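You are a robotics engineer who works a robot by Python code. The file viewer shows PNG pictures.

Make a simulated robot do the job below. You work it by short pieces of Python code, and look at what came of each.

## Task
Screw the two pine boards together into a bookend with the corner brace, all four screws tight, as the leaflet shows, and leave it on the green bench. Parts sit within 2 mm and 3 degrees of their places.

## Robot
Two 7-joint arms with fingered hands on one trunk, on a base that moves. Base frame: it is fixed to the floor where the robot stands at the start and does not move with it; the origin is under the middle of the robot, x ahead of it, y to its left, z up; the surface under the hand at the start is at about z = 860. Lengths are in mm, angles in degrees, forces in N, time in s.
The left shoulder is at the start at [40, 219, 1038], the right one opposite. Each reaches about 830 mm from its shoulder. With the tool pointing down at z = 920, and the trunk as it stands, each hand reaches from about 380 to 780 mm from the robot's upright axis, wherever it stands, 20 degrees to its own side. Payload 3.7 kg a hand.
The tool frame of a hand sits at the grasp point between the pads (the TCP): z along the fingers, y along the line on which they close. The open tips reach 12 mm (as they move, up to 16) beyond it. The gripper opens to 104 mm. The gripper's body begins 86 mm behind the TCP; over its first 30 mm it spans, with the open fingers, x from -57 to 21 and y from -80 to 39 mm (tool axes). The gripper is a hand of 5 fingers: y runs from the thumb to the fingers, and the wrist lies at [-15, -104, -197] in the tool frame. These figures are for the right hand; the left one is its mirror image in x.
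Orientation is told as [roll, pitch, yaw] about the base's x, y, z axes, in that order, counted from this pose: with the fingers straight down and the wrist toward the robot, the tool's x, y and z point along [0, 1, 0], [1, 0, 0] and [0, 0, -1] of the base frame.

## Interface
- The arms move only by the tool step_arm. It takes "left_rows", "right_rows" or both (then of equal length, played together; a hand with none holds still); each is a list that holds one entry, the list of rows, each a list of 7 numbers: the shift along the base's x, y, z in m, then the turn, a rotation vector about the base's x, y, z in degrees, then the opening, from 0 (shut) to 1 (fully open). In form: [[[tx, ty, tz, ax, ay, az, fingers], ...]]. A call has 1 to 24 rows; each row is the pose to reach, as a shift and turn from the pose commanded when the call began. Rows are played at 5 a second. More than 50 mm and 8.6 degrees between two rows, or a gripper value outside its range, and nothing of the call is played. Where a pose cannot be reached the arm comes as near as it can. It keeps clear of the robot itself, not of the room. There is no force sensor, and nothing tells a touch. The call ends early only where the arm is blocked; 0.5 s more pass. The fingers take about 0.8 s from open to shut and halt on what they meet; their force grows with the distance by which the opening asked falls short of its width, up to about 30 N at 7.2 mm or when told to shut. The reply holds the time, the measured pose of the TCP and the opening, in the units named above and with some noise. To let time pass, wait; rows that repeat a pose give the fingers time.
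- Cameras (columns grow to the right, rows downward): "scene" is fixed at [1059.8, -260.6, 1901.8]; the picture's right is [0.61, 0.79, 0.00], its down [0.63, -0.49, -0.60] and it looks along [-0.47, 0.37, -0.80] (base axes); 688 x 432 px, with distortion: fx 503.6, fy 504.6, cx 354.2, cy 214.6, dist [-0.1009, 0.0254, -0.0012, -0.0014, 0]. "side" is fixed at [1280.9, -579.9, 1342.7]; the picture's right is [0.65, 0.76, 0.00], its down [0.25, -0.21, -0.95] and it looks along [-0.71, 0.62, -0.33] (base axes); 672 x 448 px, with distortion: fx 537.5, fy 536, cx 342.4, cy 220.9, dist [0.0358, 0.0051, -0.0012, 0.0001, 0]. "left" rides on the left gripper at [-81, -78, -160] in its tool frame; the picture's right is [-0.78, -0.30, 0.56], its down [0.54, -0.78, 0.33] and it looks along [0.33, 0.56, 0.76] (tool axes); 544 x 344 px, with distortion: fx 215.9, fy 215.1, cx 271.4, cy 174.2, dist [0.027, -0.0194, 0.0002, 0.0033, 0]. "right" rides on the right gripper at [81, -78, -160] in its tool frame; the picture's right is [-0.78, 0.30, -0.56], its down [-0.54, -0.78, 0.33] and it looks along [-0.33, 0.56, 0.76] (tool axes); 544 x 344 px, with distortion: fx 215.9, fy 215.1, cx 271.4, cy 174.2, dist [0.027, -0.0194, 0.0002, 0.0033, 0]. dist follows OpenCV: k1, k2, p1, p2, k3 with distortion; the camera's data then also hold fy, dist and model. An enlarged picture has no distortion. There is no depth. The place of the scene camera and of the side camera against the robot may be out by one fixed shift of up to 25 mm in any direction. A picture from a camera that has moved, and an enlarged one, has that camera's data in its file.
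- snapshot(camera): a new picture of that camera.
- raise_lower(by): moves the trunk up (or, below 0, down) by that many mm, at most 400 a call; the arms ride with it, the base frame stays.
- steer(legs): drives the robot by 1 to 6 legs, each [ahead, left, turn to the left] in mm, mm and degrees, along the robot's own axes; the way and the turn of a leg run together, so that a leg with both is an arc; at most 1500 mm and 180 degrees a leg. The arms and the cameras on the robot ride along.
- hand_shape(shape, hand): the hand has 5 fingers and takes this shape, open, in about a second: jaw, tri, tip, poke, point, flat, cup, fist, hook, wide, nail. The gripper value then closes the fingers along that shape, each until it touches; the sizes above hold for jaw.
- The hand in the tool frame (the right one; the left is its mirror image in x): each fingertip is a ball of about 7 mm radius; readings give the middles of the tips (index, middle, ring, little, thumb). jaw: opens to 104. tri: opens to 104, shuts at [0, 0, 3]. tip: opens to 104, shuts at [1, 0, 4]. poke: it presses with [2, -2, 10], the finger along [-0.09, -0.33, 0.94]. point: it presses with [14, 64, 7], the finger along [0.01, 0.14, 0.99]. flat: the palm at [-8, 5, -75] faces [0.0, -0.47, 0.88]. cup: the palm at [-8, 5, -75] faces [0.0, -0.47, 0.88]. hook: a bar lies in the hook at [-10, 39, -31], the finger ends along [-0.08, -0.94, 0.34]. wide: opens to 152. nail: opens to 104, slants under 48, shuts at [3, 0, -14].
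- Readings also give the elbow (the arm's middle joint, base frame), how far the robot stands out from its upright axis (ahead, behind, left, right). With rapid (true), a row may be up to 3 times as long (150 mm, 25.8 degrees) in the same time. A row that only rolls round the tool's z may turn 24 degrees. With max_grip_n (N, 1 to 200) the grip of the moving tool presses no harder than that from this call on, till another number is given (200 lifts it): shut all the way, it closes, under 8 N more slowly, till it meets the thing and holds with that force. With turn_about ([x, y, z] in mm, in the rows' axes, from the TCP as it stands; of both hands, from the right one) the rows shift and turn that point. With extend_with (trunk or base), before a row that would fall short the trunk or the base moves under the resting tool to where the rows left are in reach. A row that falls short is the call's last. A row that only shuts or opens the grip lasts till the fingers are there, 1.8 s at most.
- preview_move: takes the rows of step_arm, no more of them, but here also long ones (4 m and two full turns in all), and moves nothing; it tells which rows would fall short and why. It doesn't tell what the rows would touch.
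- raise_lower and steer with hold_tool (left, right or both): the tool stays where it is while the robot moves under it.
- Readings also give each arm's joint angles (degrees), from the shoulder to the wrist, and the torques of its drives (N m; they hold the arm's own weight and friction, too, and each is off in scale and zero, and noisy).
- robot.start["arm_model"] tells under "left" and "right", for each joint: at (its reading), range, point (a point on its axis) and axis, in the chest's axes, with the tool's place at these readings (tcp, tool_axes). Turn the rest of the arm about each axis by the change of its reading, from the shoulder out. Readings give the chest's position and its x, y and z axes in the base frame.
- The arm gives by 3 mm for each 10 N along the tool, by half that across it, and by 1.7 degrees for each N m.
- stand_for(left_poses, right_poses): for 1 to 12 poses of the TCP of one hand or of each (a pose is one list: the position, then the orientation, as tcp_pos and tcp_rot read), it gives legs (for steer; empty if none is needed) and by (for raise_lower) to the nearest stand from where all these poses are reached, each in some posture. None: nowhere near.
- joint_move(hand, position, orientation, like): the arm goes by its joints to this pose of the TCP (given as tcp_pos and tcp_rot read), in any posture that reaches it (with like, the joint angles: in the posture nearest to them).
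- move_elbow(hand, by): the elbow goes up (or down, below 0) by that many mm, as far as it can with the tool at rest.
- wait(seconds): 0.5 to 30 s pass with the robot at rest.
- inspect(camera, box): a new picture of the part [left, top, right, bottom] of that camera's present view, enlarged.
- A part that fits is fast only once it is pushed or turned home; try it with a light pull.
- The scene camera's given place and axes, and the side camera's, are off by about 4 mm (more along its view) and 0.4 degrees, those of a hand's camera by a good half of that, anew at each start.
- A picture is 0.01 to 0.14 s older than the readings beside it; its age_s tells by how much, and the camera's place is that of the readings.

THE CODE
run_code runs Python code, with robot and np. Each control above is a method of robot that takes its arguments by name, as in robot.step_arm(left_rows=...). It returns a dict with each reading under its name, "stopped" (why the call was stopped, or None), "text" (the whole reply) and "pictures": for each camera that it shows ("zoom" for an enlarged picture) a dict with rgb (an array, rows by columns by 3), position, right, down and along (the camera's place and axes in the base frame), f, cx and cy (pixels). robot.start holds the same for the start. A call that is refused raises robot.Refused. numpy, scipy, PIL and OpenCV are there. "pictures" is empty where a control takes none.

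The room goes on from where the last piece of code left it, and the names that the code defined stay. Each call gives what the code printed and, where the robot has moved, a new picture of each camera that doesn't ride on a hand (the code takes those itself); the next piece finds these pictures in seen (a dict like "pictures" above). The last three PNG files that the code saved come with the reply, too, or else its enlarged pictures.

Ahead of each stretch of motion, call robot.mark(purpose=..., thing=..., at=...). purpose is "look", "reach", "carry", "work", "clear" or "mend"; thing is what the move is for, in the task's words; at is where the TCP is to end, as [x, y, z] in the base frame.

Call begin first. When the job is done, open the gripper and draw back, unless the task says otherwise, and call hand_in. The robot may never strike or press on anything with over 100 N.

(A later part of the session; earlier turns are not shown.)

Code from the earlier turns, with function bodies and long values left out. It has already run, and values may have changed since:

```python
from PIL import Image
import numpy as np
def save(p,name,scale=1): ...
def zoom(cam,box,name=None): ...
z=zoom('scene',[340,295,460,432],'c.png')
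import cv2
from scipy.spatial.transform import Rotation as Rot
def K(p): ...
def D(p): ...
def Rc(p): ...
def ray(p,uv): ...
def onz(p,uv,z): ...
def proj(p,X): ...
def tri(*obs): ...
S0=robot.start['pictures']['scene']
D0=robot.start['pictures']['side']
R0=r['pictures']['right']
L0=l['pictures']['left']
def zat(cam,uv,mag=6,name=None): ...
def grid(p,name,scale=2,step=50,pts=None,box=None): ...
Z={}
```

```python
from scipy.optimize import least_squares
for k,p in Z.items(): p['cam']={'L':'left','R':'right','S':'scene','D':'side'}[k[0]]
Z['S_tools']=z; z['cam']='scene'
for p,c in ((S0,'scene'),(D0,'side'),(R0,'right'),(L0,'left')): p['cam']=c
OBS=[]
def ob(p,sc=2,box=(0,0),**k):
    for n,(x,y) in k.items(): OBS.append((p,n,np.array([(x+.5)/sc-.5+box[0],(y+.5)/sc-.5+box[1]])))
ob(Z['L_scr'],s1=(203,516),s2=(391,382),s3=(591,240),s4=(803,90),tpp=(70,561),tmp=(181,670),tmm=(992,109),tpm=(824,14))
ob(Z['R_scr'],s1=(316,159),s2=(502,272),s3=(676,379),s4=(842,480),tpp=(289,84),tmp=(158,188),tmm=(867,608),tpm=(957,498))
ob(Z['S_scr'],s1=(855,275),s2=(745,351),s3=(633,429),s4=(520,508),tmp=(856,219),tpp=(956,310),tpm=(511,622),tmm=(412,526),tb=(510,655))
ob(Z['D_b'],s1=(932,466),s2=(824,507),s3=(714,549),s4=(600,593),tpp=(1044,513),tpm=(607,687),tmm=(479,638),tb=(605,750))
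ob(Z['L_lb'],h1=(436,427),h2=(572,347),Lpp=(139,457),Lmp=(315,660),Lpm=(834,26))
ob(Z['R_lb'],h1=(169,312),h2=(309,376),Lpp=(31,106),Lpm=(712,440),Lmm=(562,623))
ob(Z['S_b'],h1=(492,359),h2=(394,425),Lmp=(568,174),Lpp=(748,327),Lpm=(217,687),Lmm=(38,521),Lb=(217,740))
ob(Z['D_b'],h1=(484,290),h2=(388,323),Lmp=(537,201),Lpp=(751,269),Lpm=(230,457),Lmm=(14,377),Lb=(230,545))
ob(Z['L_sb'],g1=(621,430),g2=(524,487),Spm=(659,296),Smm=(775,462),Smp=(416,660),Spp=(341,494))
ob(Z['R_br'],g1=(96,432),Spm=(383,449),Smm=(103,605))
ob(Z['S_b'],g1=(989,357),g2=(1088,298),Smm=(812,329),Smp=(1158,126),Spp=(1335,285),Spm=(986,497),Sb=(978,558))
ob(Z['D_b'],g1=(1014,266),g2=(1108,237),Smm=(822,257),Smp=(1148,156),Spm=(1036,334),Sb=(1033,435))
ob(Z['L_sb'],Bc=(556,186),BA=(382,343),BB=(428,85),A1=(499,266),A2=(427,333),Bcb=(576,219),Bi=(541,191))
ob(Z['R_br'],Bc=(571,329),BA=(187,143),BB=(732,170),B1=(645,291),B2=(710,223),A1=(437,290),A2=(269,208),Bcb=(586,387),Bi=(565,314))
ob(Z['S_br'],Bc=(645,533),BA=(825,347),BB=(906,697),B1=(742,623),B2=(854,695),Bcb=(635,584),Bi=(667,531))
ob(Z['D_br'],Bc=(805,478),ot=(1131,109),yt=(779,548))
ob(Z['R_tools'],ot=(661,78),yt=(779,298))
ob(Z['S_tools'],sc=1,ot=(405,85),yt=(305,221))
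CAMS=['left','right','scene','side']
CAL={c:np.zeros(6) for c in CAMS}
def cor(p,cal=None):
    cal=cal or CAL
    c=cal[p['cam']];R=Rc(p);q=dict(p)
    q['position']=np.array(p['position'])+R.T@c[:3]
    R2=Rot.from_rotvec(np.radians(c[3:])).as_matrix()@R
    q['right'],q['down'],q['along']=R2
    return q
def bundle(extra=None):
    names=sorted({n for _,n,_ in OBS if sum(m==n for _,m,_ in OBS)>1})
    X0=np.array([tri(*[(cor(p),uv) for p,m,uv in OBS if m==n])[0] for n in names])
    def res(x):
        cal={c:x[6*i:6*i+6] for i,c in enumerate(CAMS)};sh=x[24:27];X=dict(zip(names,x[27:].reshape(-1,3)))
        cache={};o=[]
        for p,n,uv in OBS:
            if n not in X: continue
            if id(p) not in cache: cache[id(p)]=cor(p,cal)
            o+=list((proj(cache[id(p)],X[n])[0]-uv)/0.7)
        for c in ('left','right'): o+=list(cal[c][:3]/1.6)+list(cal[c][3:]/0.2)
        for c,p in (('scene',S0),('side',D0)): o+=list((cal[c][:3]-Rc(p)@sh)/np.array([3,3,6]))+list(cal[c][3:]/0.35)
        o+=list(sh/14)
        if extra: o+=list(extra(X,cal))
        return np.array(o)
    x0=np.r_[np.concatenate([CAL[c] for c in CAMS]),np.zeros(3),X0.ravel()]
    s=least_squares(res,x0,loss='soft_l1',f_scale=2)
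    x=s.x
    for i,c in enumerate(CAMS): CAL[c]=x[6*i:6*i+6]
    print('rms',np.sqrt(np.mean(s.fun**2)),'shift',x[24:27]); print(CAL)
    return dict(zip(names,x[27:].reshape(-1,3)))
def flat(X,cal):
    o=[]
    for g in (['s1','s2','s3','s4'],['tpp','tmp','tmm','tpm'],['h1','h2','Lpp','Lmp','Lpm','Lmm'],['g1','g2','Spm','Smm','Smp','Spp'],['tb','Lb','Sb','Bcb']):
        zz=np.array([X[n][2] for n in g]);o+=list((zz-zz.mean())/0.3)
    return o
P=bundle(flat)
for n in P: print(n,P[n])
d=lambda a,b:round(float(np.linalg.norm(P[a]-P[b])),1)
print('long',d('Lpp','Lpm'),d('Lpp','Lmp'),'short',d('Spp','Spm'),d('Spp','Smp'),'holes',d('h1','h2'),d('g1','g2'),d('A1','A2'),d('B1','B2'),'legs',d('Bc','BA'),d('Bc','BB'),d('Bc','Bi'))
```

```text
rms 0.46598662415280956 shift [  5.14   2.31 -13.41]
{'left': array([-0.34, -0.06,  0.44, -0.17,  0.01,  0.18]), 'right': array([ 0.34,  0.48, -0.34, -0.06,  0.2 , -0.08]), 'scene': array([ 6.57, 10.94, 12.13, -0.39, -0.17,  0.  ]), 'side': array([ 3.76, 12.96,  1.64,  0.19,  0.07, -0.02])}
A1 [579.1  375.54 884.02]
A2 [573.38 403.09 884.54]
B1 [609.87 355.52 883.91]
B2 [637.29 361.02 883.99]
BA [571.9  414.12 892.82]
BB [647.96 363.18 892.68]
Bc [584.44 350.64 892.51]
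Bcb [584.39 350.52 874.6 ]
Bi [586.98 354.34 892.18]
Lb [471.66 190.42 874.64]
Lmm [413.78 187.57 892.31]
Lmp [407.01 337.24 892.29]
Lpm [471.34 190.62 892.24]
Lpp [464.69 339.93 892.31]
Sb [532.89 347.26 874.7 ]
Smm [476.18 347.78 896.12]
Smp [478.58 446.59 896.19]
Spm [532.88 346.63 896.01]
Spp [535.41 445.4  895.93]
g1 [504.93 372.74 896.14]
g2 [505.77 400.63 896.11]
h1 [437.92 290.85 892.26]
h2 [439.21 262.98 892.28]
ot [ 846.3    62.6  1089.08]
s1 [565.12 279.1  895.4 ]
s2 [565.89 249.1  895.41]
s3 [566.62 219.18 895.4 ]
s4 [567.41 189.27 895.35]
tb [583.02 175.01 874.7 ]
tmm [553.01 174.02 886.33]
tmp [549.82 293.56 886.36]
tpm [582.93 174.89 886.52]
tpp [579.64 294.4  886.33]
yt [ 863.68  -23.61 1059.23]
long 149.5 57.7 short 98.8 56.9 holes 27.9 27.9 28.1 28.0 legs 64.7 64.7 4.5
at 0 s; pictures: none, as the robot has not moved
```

```python
S,Dd,R0c,L0c=cor(S0),cor(D0),cor(R0),cor(L0)
TL=tri((S,(311,187)),(Dd,(335,147)),(R0c,(260,118)));TR=tri((S,(135,337)),(Dd,(133,195)));print(TL,TR)
BL=onz(R0c,(162,273),870);BR=onz(Dd,(104,331),870);print(BL,BR, onz(R0c,(343,304),870))
print('table',[onz(S,u,868) for u in [(110,347),(447,100),(589,172)]], tri((S,(110,347)),(Dd,(60,342))),tri((S,(589,172)),(Dd,(618,221))))
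print('mat',[onz(S,u,874.6) for u in [(305,197),(403,136),(500,212),(398,290)]])
R00=np.array([[0,1,0],[1,0,0],[0,0,-1.]]).T
def Rof(rpy): return Rot.from_euler('xyz',rpy,degrees=True).as_matrix()@R00
def rpy_of(R): return Rot.from_matrix(R@R00.T).as_euler('xyz',degrees=True)
st=robot.start
CAMT={}
for h,p in (('left',L0),('right',R0)):
    R=Rof(st[h+'_tcp_rot']);CAMT[h]=(R.T@(p['position']-np.array(st[h+'_tcp_pos'])),Rc(p)@R)
    print(h,CAMT[h])
def vcam(h,pos,R):
    q=dict(L0 if h=='left' else R0);q['position']=np.array(pos)+R@CAMT[h][0];q['right'],q['down'],q['along']=CAMT[h][1]@R.T;return cor(q)
mask=np.zeros((344,544),np.uint8)
cv2.fillPoly(mask,[np.array([(275,160),(290,148),(325,135),(350,131),(400,165),(480,215),(544,215),(544,344),(400,344),(360,290),(345,250),(290,280),(245,297),(234,285),(250,258),(275,240),(295,205),(330,190),(300,185)])],1)
mask=cv2.dilate(mask,np.ones((9,9)))
TLp,TRp=TL[0],TR[0]
G=np.array([(TLp*(1-a)+TRp*a)*(1-b)+(BL*(1-a)+BR*a)*b for a in np.linspace(0,1,9) for b in np.linspace(0,1,6)])
def vis(pos,rpy):
    q=vcam('right',pos,Rof(rpy));uv=proj(q,G);ok=0
    for (u,v),g in zip(uv,G):
        dd=g-q['position']
        if dd@q['along']/np.linalg.norm(dd)>0.55 and 0<=u<544 and 0<=v<344 and not mask[int(v),int(u)]: ok+=1
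    return ok/len(G)
import itertools
res=[]
p0=np.array(st['right_tcp_pos'])
for x,y,zz,ro,pi,ya in itertools.product([250,300,350,400],[-350,-250,-150,-50,24],[1050,1120,1200],[-20,0,20],[-20,0,20],[-60,-40,-20,0]):
    v=vis([x,y,zz],[ro,pi,ya])
    if v>0.93: res.append((np.linalg.norm([x,y,zz]-p0)+3*np.linalg.norm([ro,pi,ya]),v,x,y,zz,ro,pi,ya))
for t in sorted(res)[:25]: print(np.round(t,2))
```

```text
(array([ 509.5 ,   72.21, 1125.61]), [0.3, 0.1, 0.3]) (array([ 592.24, -339.88, 1127.6 ]), [2.8, 2.8])
[362.87  42.72 870.  ] [ 447.07 -367.71  870.  ] [ 445.41 -371.37  870.  ]
table [array([ 421.07, -419.4 ,  868.  ]), array([290.67, 714.98, 868.  ]), array([746.99, 822.24, 868.  ])] (array([ 412.06, -423.5 ,  855.86]), [2.3, 2.3]) (array([747.36, 824.85, 866.09]), [1.1, 1.1])
mat [array([343.89, 148.8 , 874.6 ]), array([331.14, 496.97, 874.6 ]), array([688.46, 512.48, 874.6 ]), array([695.91, 161.06, 874.6 ])]
left (array([ -81.18,  -78.6 , -160.16]), array([[-0.78, -0.3 ,  0.56],
       [ 0.53, -0.78,  0.33],
       [ 0.34,  0.55,  0.76]]))
right (array([  82.08,  -79.2 , -160.06]), array([[-0.77,  0.3 , -0.56],
       [-0.54, -0.78,  0.33],
       [-0.34,  0.56,  0.76]]))
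[ 172.49    0.94  400.     24.   1120.    -20.    -20.    -40.  ]
[ 186.94    0.94  400.     24.   1200.    -20.    -20.    -20.  ]
[ 209.67    0.94  350.     24.   1120.    -20.      0.    -40.  ]
[ 212.82    0.94  400.    -50.   1120.    -20.      0.    -40.  ]
[ 215.26    0.96  400.     24.   1120.      0.    -20.    -60.  ]
[ 215.26    1.    400.     24.   1120.    -20.      0.    -60.  ]
[ 222.48    1.    350.     24.   1120.    -20.    -20.    -40.  ]
[ 224.52    0.96  400.     24.   1120.    -20.     20.    -60.  ]
[ 224.52    1.    400.     24.   1120.    -20.    -20.    -60.  ]
[ 225.62    0.98  400.    -50.   1120.    -20.    -20.    -40.  ]
[ 229.98    1.    400.     24.   1200.    -20.    -20.    -40.  ]
[ 236.12    0.94  350.    -50.   1200.    -20.    -20.    -20.  ]
[ 240.17    0.94  350.    -50.   1120.      0.    -20.    -40.  ]
[ 240.17    0.96  350.    -50.   1120.    -20.      0.    -40.  ]
[ 243.44    1.    350.     24.   1200.    -20.      0.    -40.  ]
[ 245.64    1.    400.    -50.   1200.    -20.      0.    -40.  ]
[ 250.76    0.94  300.    -50.   1200.    -20.      0.    -20.  ]
[ 252.2     0.94  350.    -50.   1200.      0.      0.    -40.  ]
[ 252.97    0.98  350.    -50.   1120.    -20.    -20.    -40.  ]
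[ 255.51    1.    350.     24.   1120.      0.      0.    -60.  ]
[ 256.25    1.    350.     24.   1200.    -20.    -20.    -40.  ]
[ 256.25    1.    350.     24.   1200.    -20.     20.    -40.  ]
[ 258.44    0.96  400.    -50.   1200.    -20.    -20.    -40.  ]
[ 258.44    0.96  400.    -50.   1200.    -20.     20.    -40.  ]
[ 258.66    0.96  400.    -50.   1120.      0.      0.    -60.  ]
at 0 s; pictures: none, as the robot has not moved
```

```python
from scipy.spatial.transform import Slerp
from scipy.interpolate import PchipInterpolator
LAST=dict(robot.start)
CMD={h:[np.array(st[h+'_tcp_pos'],float),Rof([0,0,0]),1.0] for h in ('left','right')}
def meas(h,r=None):
    r=r or LAST; return np.array(r[h+'_tcp_pos'],float),Rof(r[h+'_tcp_rot'])
def rv(R): return np.degrees(Rot.from_matrix(R).as_rotvec())
def Rv(v): return Rot.from_rotvec(np.radians(np.array(v,float))).as_matrix()
def path(h,wps,vmax=40,wmax=7,n=None,ease=True,start=None):
    # wps: list of (pos,R,grip); smooth path through them
    p0,R0_,g0=start or CMD[h]
    Ps=[np.array(p0,float)];Rs=[R0_];Gs=[g0]
    for w in wps:
        Ps.append(np.array(w[0],float) if w[0] is not None else Ps[-1]);Rs.append(w[1] if w[1] is not None else Rs[-1]);Gs.append(w[2] if len(w)>2 and w[2] is not None else Gs[-1])
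    seg=[max(np.linalg.norm(Ps[i+1]-Ps[i])/vmax,np.linalg.norm(rv(Rs[i+1]@Rs[i].T))/wmax,0.3) for i in range(len(Ps)-1)]
    T=np.r_[0,np.cumsum(seg)]
    fp=PchipInterpolator(T,np.array(Ps)) if len(Ps)>2 else (lambda t:Ps[0]+np.outer(t/T[-1],Ps[1]-Ps[0]))
    fr=Slerp(T,Rot.from_matrix(np.array(Rs)))
    N=n or max(1,int(np.ceil(T[-1]+(1.5 if ease and T[-1]>1.5 else 0))))
    while True:
        w=np.ones(N)
        if ease and N>=4: w[0]=w[-1]=0.4;w[1]=min(w[1],.85);w[-2]=min(w[-2],.85)
        t=np.clip(np.cumsum(w)/w.sum()*T[-1],0,T[-1])
        pp=fp(t);rr=fr(t).as_matrix();gg=np.interp(t,T,Gs)
        dp=np.linalg.norm(np.diff(np.vstack([Ps[0],pp]),axis=0),axis=1).max()
        dr=max(np.linalg.norm(rv(b@a.T)) for a,b in zip([Rs[0]]+list(rr[:-1]),rr))
        if dp<49 and dr<8.4: break
        N+=1
    return [(pp[i],rr[i],float(gg[i])) for i in range(N)]
def rows(h,poses,base=None):
    p0,R0_,_=base or CMD[h]
    return [[*((p-p0)/1000).tolist(),*rv(R@R0_.T).tolist(),float(np.clip(g,0,1))] for p,R,g in poses]
def show(r,hs=('left','right')):
    print('t',r['time_s'],'stopped',r['stopped'])
    for h in hs:
        p,R=meas(h,r);print(h,p,r[h+'_tcp_rot'],'w',r[h+'_width'],'err',p-CMD[h][0],rv(R@CMD[h][1].T),'\n   q',r[h+'_joint angles'],'tq',r[h+'_joint torques'],'elb',r[h+'_elbow'])
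def play(left=None,right=None,quiet=False,**kw):
    global LAST
    N=max(len(left or []),len(right or []))
    d={h:list(v)+[v[-1]]*(N-len(v)) for h,v in (('left',left),('right',right)) if v}
    for i in range(0,N,24):
        a={h+'_rows':[rows(h,v[i:i+24])] for h,v in d.items()}
        r=robot.step_arm(**a,**kw);LAST=r
        for h,v in d.items(): CMD[h]=list(v[i:i+24][-1])
        if r['stopped']: print('STOPPED',r['text']);break
    if not quiet: show(r,list(d))
    return r
def prev(h,poses):
    if len(poses)>24: poses=[poses[int(round(i))] for i in np.linspace(0,len(poses)-1,24)]
    r=robot.preview_move(**{h+'_rows':[rows(h,poses)]});print(r['text']);return r
def snap(cam,name=None,scale=2):
    global LAST
    r=robot.snapshot(camera=cam);p=r['pictures'][cam];p['cam']=cam
    if name: save(p,name,scale)
    return p
_z=zoom
def zoom(cam,box,name=None):
    p=_z(cam,box,name);p['cam']=cam;return p
tgt=[340,-70,1165];Rt=Rof([-10,0,-50]);print(vis(tgt,[-10,0,-50]),vcam('right',tgt,Rt)['position'])
pa=path('right',[(tgt,Rt,1)])
pv=prev('right',pa)
```

```text
0.9814814814814815 [ 371.74   60.62 1308.73]
every row is in reach
right fingertips at the last pose, as now bent (base frame): [[380.0, -111.0, 1161.0], [368.0, -123.0, 1163.0], [356.0, -133.0, 1170.0], [346.0, -139.0, 1191.0], [301.0, -25.0, 1163.0]]
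at 0 s; pictures: scene, side
```

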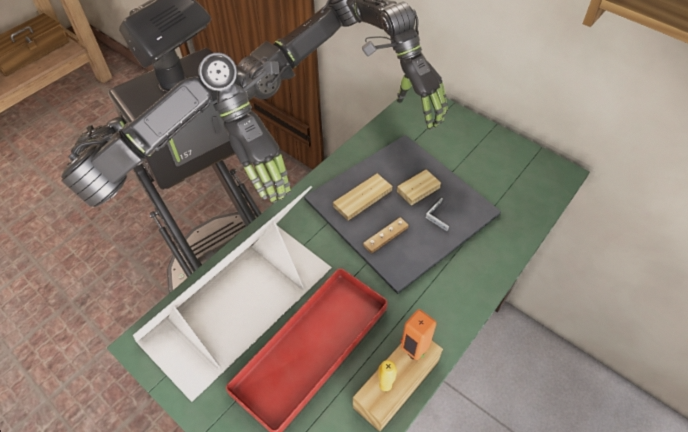

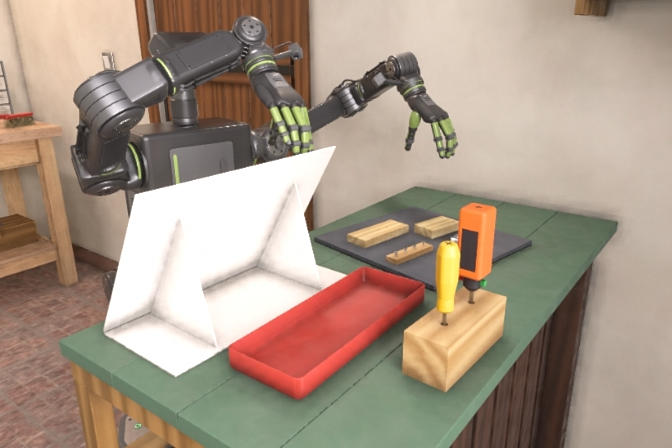

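```python
robot.mark(purpose='look',thing='leaflet',at=tgt)
play(right=pa)
R1=snap('right','a.png')
```

```text
t 2.9 stopped None
right [ 340.5  -69.6 1165.6] [-10.1, 0.2, -50.0] w 103.5 err [0.5 0.4 0.6] [0.09 0.21 0.  ] 
   q [158.2, 7.9, -110.7, 85.8, -54.9, 115.6, -75.3] tq [9.08, 3.32, 1.92, -4.16, -0.66, 0.49, -0.06] elb [162.0, -244.0, 1328.4]
at 3 s; pictures: scene, side, a.png
```

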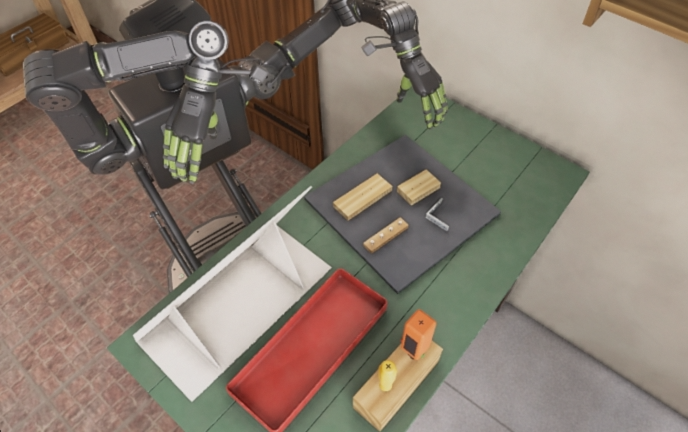

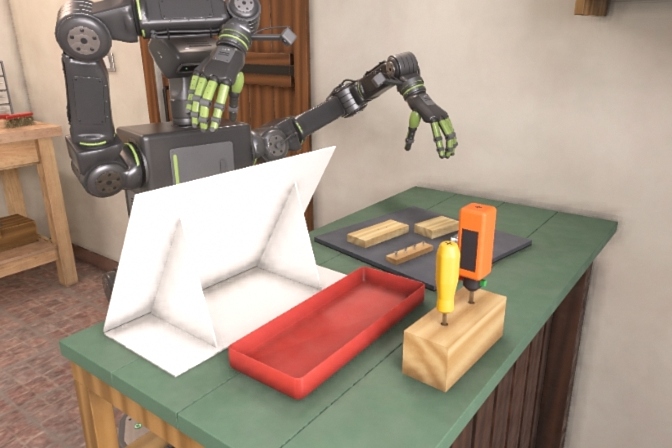

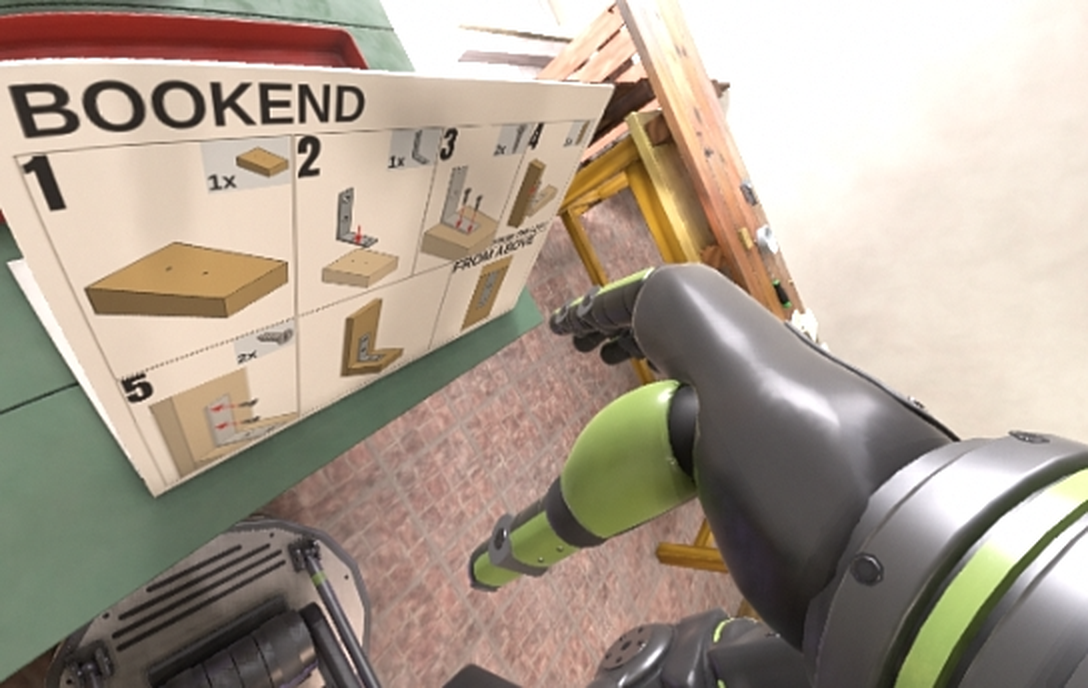

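```python
R1c=cor(R1)
TR2=tri((R1c,(307,42)),(S,(135,337)),(Dd,(133,195)));print(TR2)
BL2=tri((R1c,(78,248)),(R0c,(162,273)));print(BL2)
BR2=tri((R1c,(257,153)),(R0c,(343,304)));print(BR2)
TRp=TR2[0];BL=BL2[0]
ex=(TRp-TLp);Wd=np.linalg.norm(ex);ex/=Wd;ey=BL-TLp;ey-=ex*(ey@ex);Hd=np.linalg.norm(ey);ey/=Hd;print(Wd,Hd)
tiles=[]
for u in range(40,330,65):
    for v in range(55,260,45):
        tiles.append(cor(zat('right',(u,v),6)))
def rect(tiles,O,ex,ey,W,H,s):
    xs,ys=np.meshgrid(np.arange(int(W*s))/s,np.arange(int(H*s))/s)
    X=O+xs[...,None]*ex+ys[...,None]*ey
    out=np.zeros(X.shape);best=np.full(X.shape[:2],-1e9)
    for t in tiles:
        c=(X-t['position'])@Rc(t).T
        u=(c[...,0]/c[...,2]*t['f']+t['cx']).astype(np.float32);v=(c[...,1]/c[...,2]*t['f']+t['cy']).astype(np.float32)
        h,w=t['rgb'].shape[:2]
        m=np.minimum(np.minimum(u,w-1-u),np.minimum(v,h-1-v))
        im=cv2.remap(np.asarray(t['rgb']),u,v,cv2.INTER_CUBIC)
        k=(m>best)&(m>0);out[k]=im[k];best[k]=m[k]
    return out.astype(np.uint8)
LF=rect(tiles,TLp,ex,ey,Wd,Hd,5)
Image.fromarray(LF).resize((1400,int(1400*Hd/Wd)),Image.LANCZOS).save('a.png')
Image.fromarray(LF[150:850,1000:]).save('b.png');Image.fromarray(LF[800:,:1650]).save('c.png')
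```

```text
(array([ 590.64, -339.72, 1126.33]), [0.7, 3.0, 2.9])
(array([361.32,  43.78, 881.08]), [1.3, 1.3])
(array([ 439.52, -346.02,  892.19]), [0.6, 0.6])
419.84308653981856 287.3277694269415
at 3 s; pictures: a.png, b.png, c.png
```

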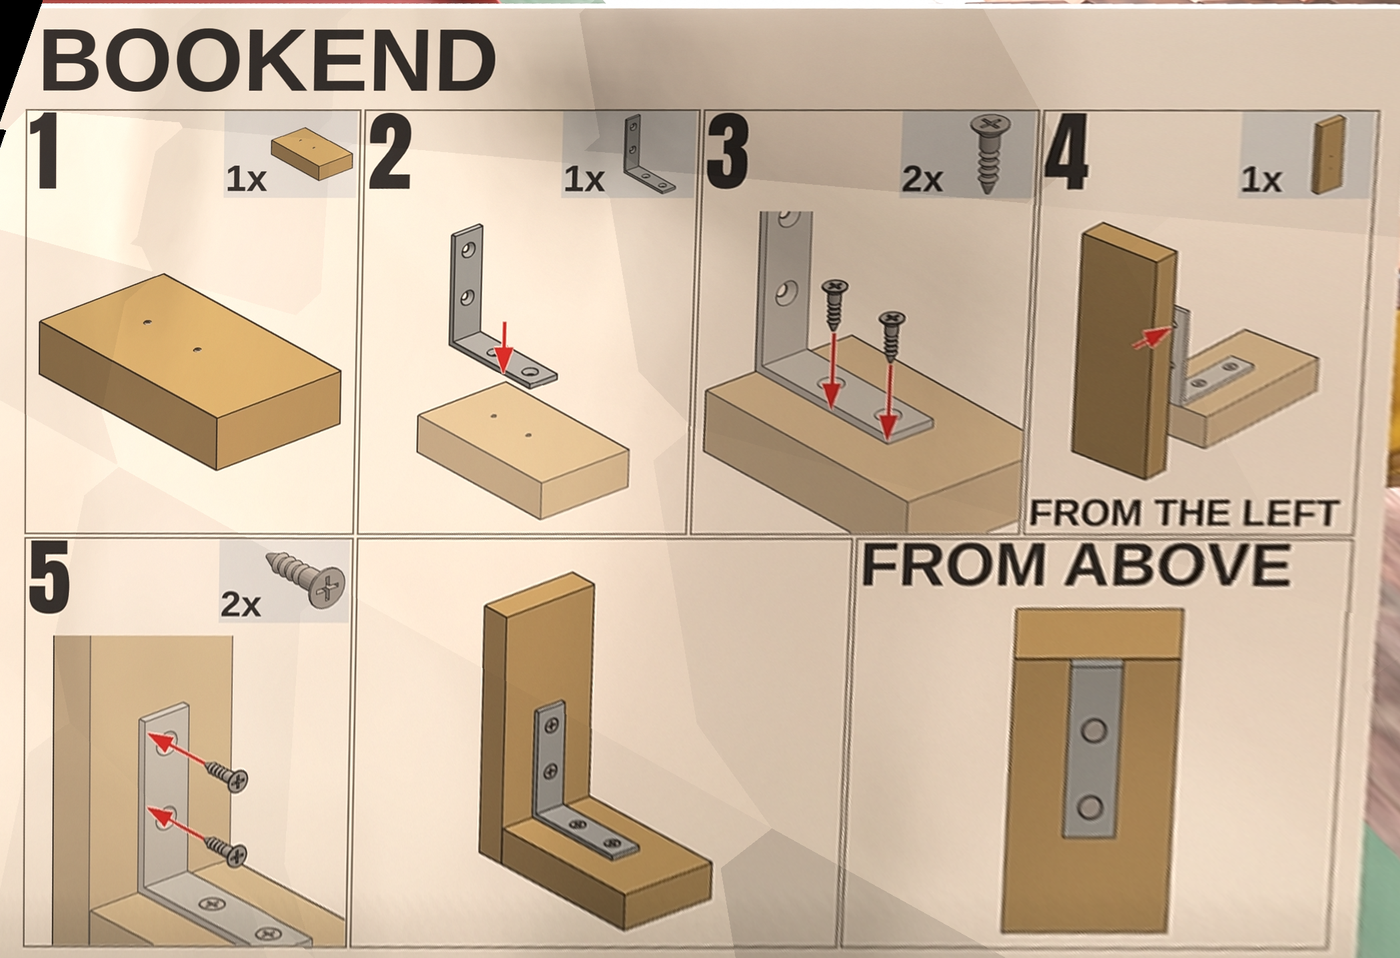

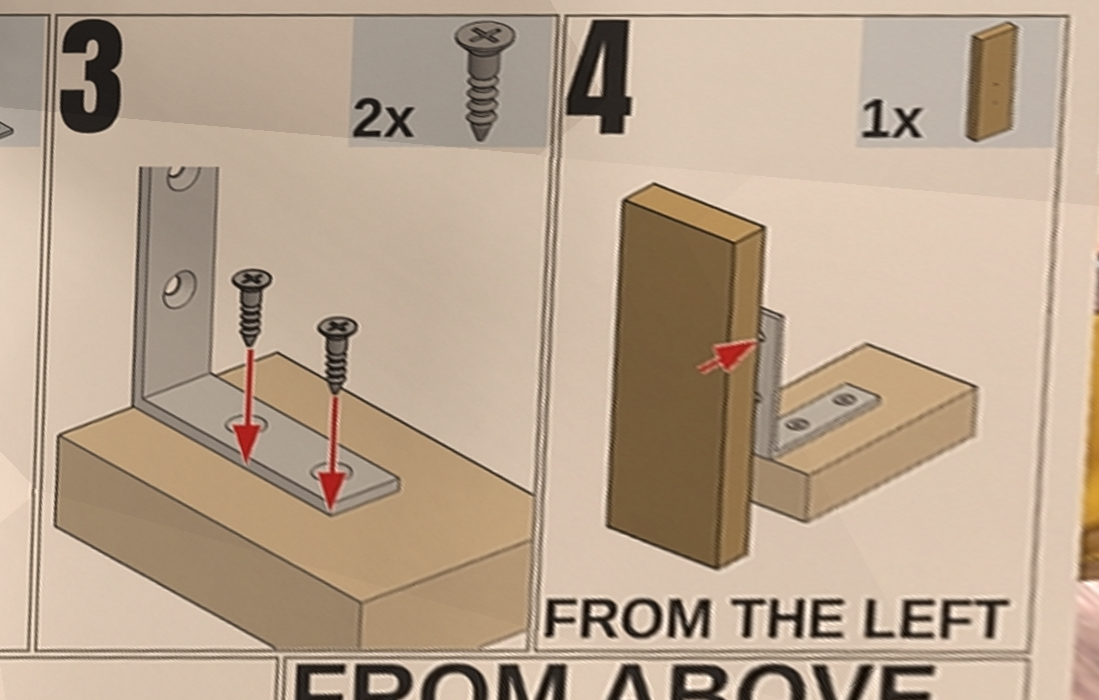

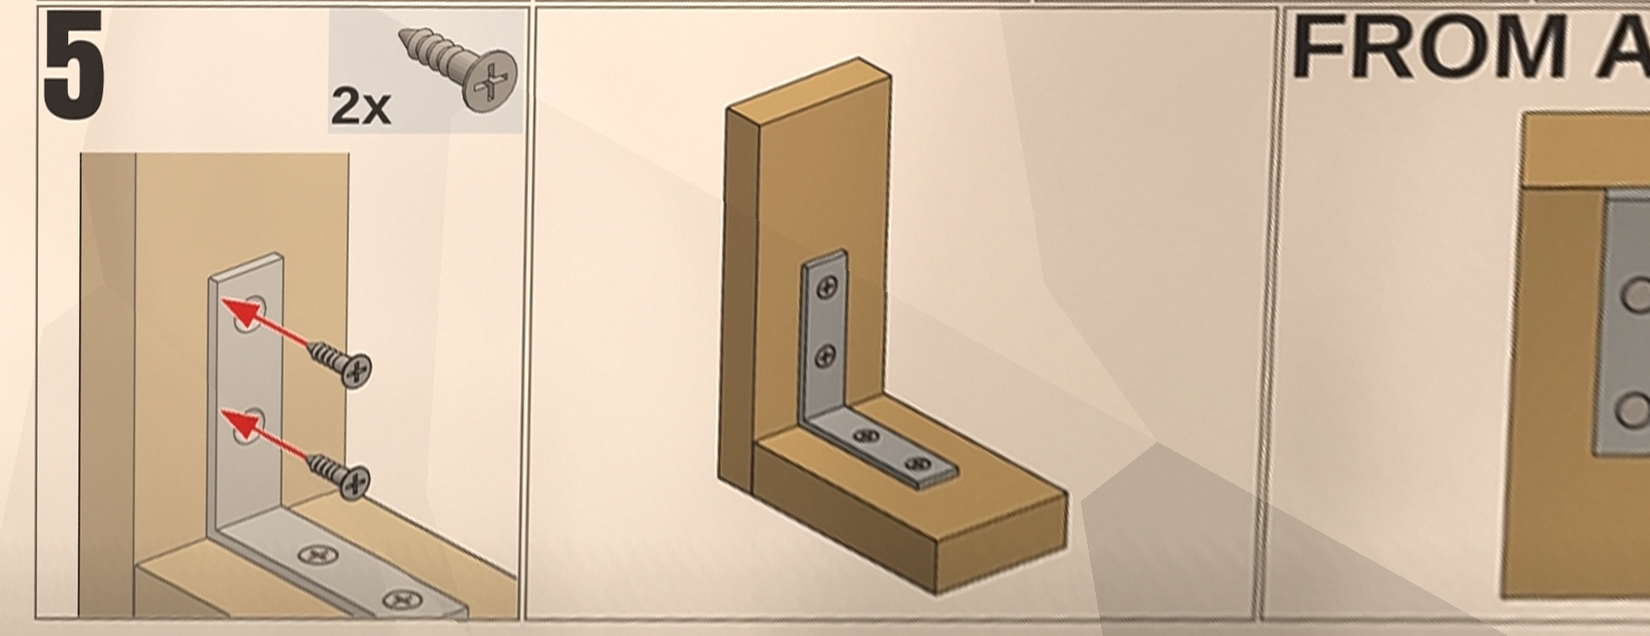

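```python
Z['D_t1']=zat('side',(474,283),6);Z['D_t2']=zat('side',(474,235),6);Z['S_t1']=zat('scene',(415,345),6)
grid(Z['D_t1'],'a.png');grid(Z['D_t2'],'b.png');grid(Z['S_t1'],'c.png')
```

```text
at 3 s; pictures: a.png, b.png, c.png
```

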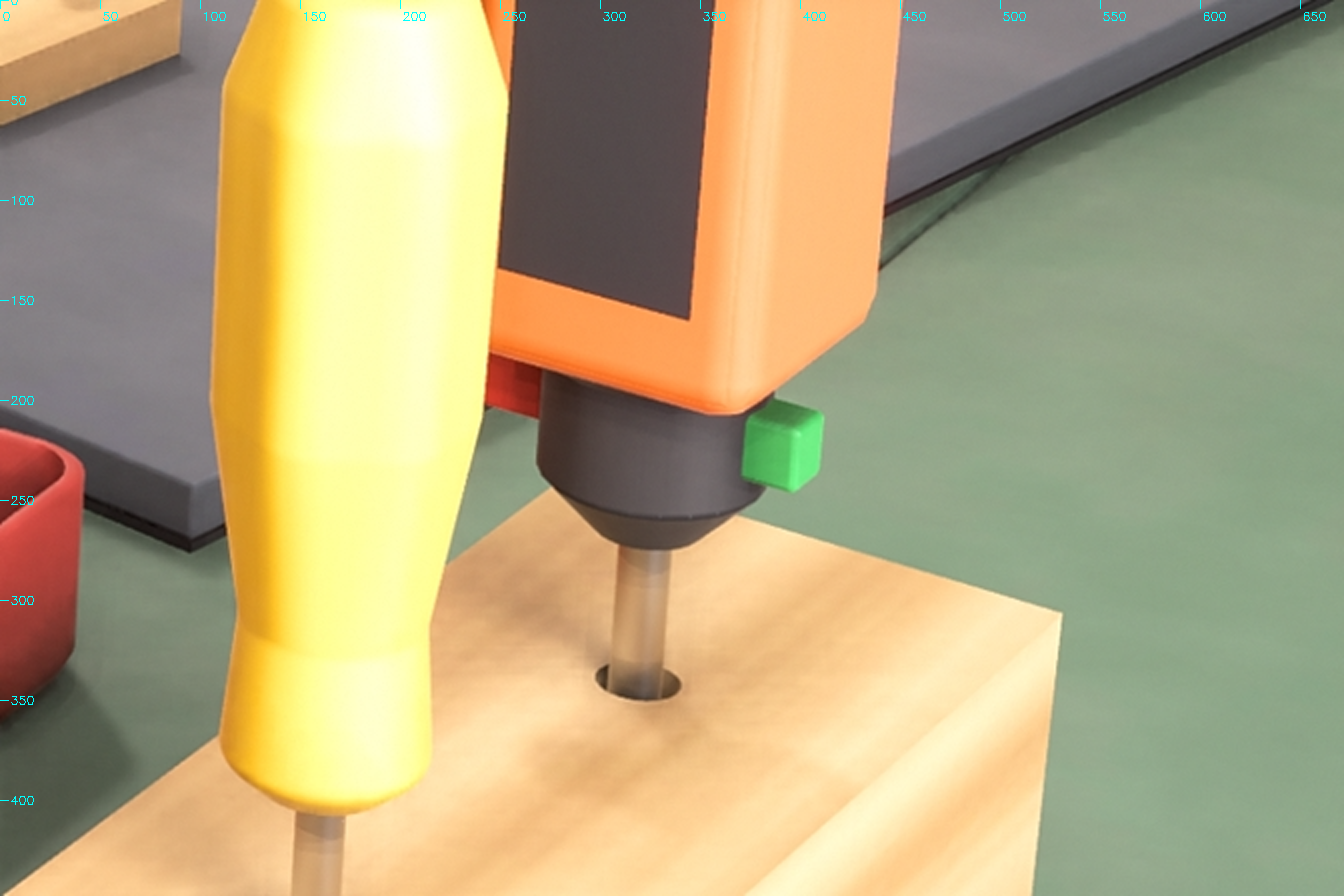

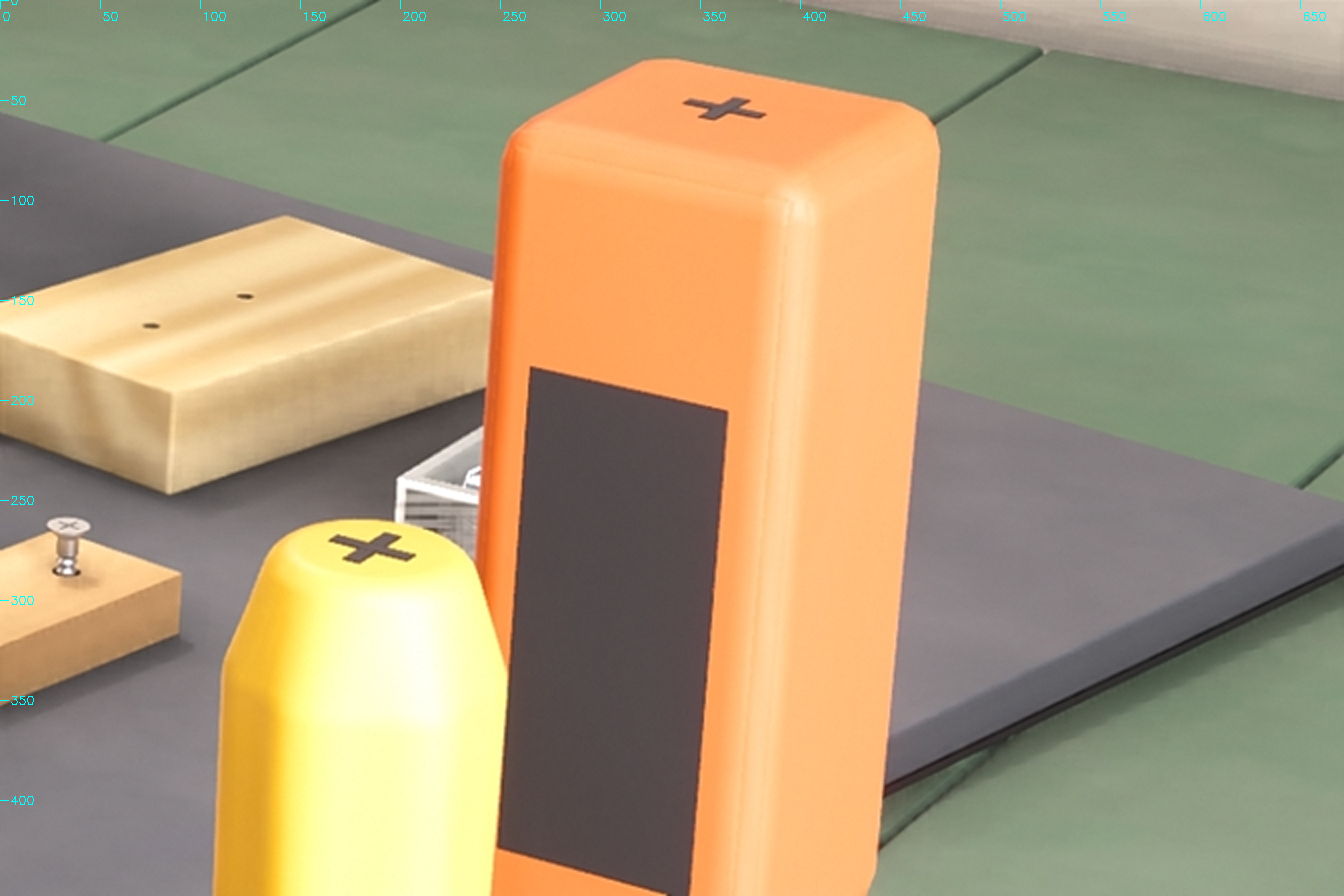

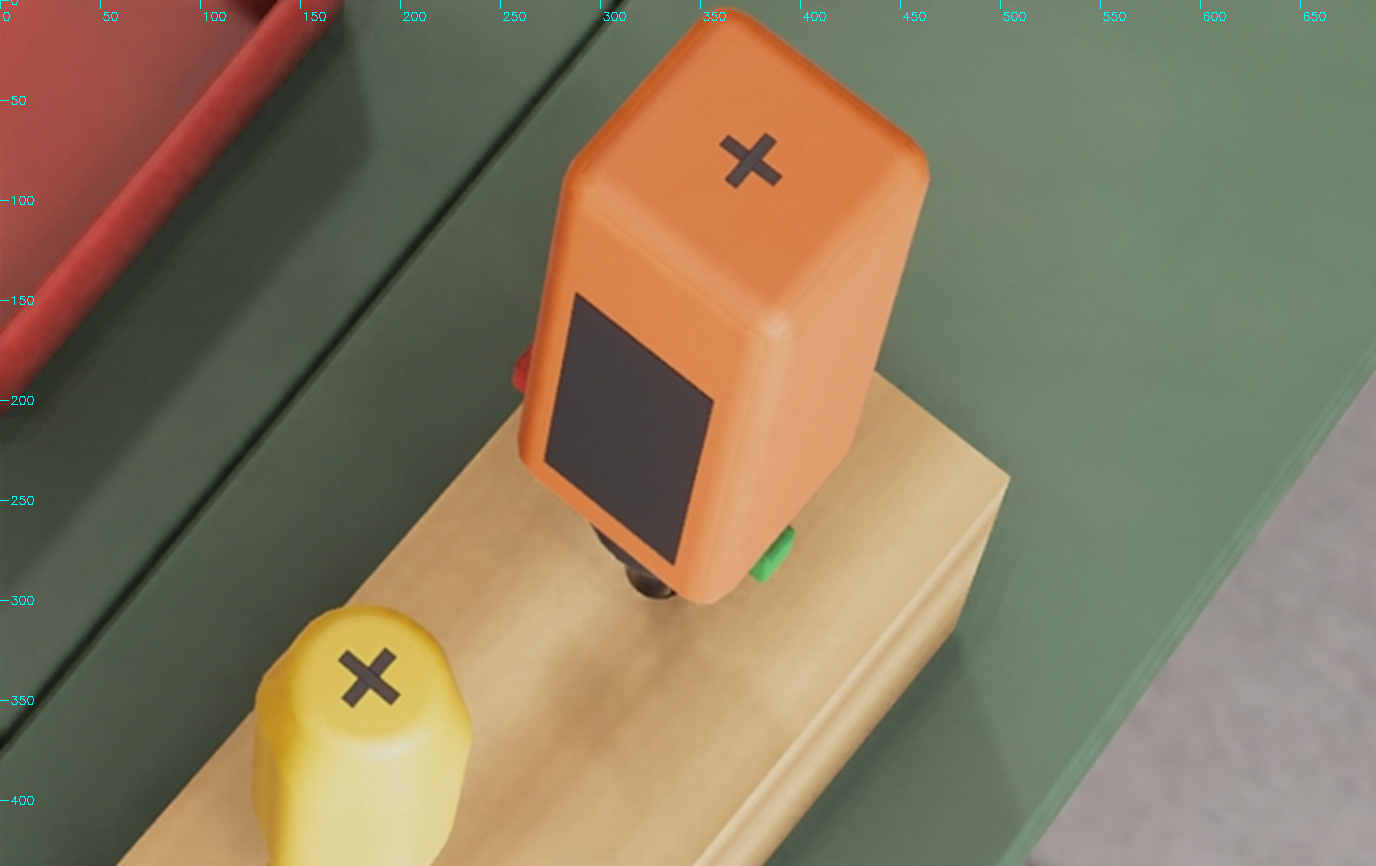

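```python
def T(*a):
    return tri(*[(cor(Z[k]) if isinstance(k,str) else cor(k),((x+.5)/2-.5,(y+.5)/2-.5)) for k,(x,y) in a])
print('padTL',T(('D_t2',(531,367)),('S_t1',(576,292))))
print('padTR',T(('D_t2',(728,411)),('S_t1',(714,401))))
print('padBL',T(('D_t2',(498,848)),('S_t1',(545,460))))
print('padBR',T(('D_t1',(690,321)),('S_t1',(675,566))))
print('hole',T(('D_t1',(638,682)),('R_tools',(414,387))))
print('top',T(('D_t2',(724,109)),('R_tools',(661,78)),('S_t1',(750,160))))
print('green',T(('D_t1',(807,452)),('S_t1',(775,555))))
print('red',T(('S_t1',(518,365)),('R_tools',(452,374))))
print('block corner',T(('D_t1',(1062,613)),('S_t1',(1010,477)),('R_tools',(325,264))))
h2=lambda uv:((uv[0]+.5)/2-.5,(uv[1]+.5)/2-.5)
print('block', [onz(cor(Z['R_tools']),h2(u),940) for u in [(292,370),(646,608),(657,505)]])
def ondepth(p,uv,X):
    o,d=ray(p,uv);n=np.array([d[0],d[1],0]);return o+d*((X-o)@n)/(d@n)
c=cor(Z['D_t1'])
for n,u in dict(bodybot=(730,413),collarL=(538,465),collarR=(768,480),nose=(645,548),shL=(612,600),shR=(668,600)).items(): print(n,ondepth(c,h2(u),np.array([846.3,62.6,0])))
```

```text
padTL (array([ 837.63,   39.56, 1058.74]), [0.0, 0.0])
padTR (array([ 863.13,   44.16, 1059.07]), [0.0, 0.0])
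padBL (array([838.22,  39.7 , 994.83]), [0.0, 0.0])
padBR (array([863.84,  44.18, 995.13]), [0.1, 0.1])
hole (array([848.44,  62.31, 933.16]), [0.0, 0.0])
top (array([ 846.24,   62.62, 1088.99]), [0.0, 0.1, 0.1])
green (array([867.36,  66.2 , 971.73]), [0.3, 0.3])
red (array([817.16,  55.98, 970.41]), [0.8, 0.8])
block corner (array([873.2 , 120.41, 932.99]), [0.2, 0.0, 0.3])
block [array([794.41, 106.88, 940.  ]), array([828.21, -75.12, 940.  ]), array([895.28, -63.06, 940.  ])]
bodybot [854.66  68.17 971.89]
collarL [835.58  54.99 961.76]
collarR [859.22  71.08 963.23]
nose [847.16  63.19 951.62]
shL [844.23  61.18 943.72]
shR [850.    65.1  944.64]
at 3 s; pictures: none, as the robot has not moved
```

```python
Z['D_u']=zoom('side',[0,200,336,448]);Z['S_u']=zoom('scene',[80,40,340,300]);Z['R_u']=zoom('right',[0,200,260,344])
grid(Z['D_u'],'a.png');grid(Z['S_u'],'b.png');grid(Z['R_u'],'c.png')
print(LAST['stands out'],LAST['chest position'],LAST['trunk travel left (down, up)'])
```

```text
[489.0, 410.0, 591.0, 309.0] [0.6, 3.2, 1037.7] [-275.0, 196.0]
at 3 s; pictures: a.png, b.png, c.png
```

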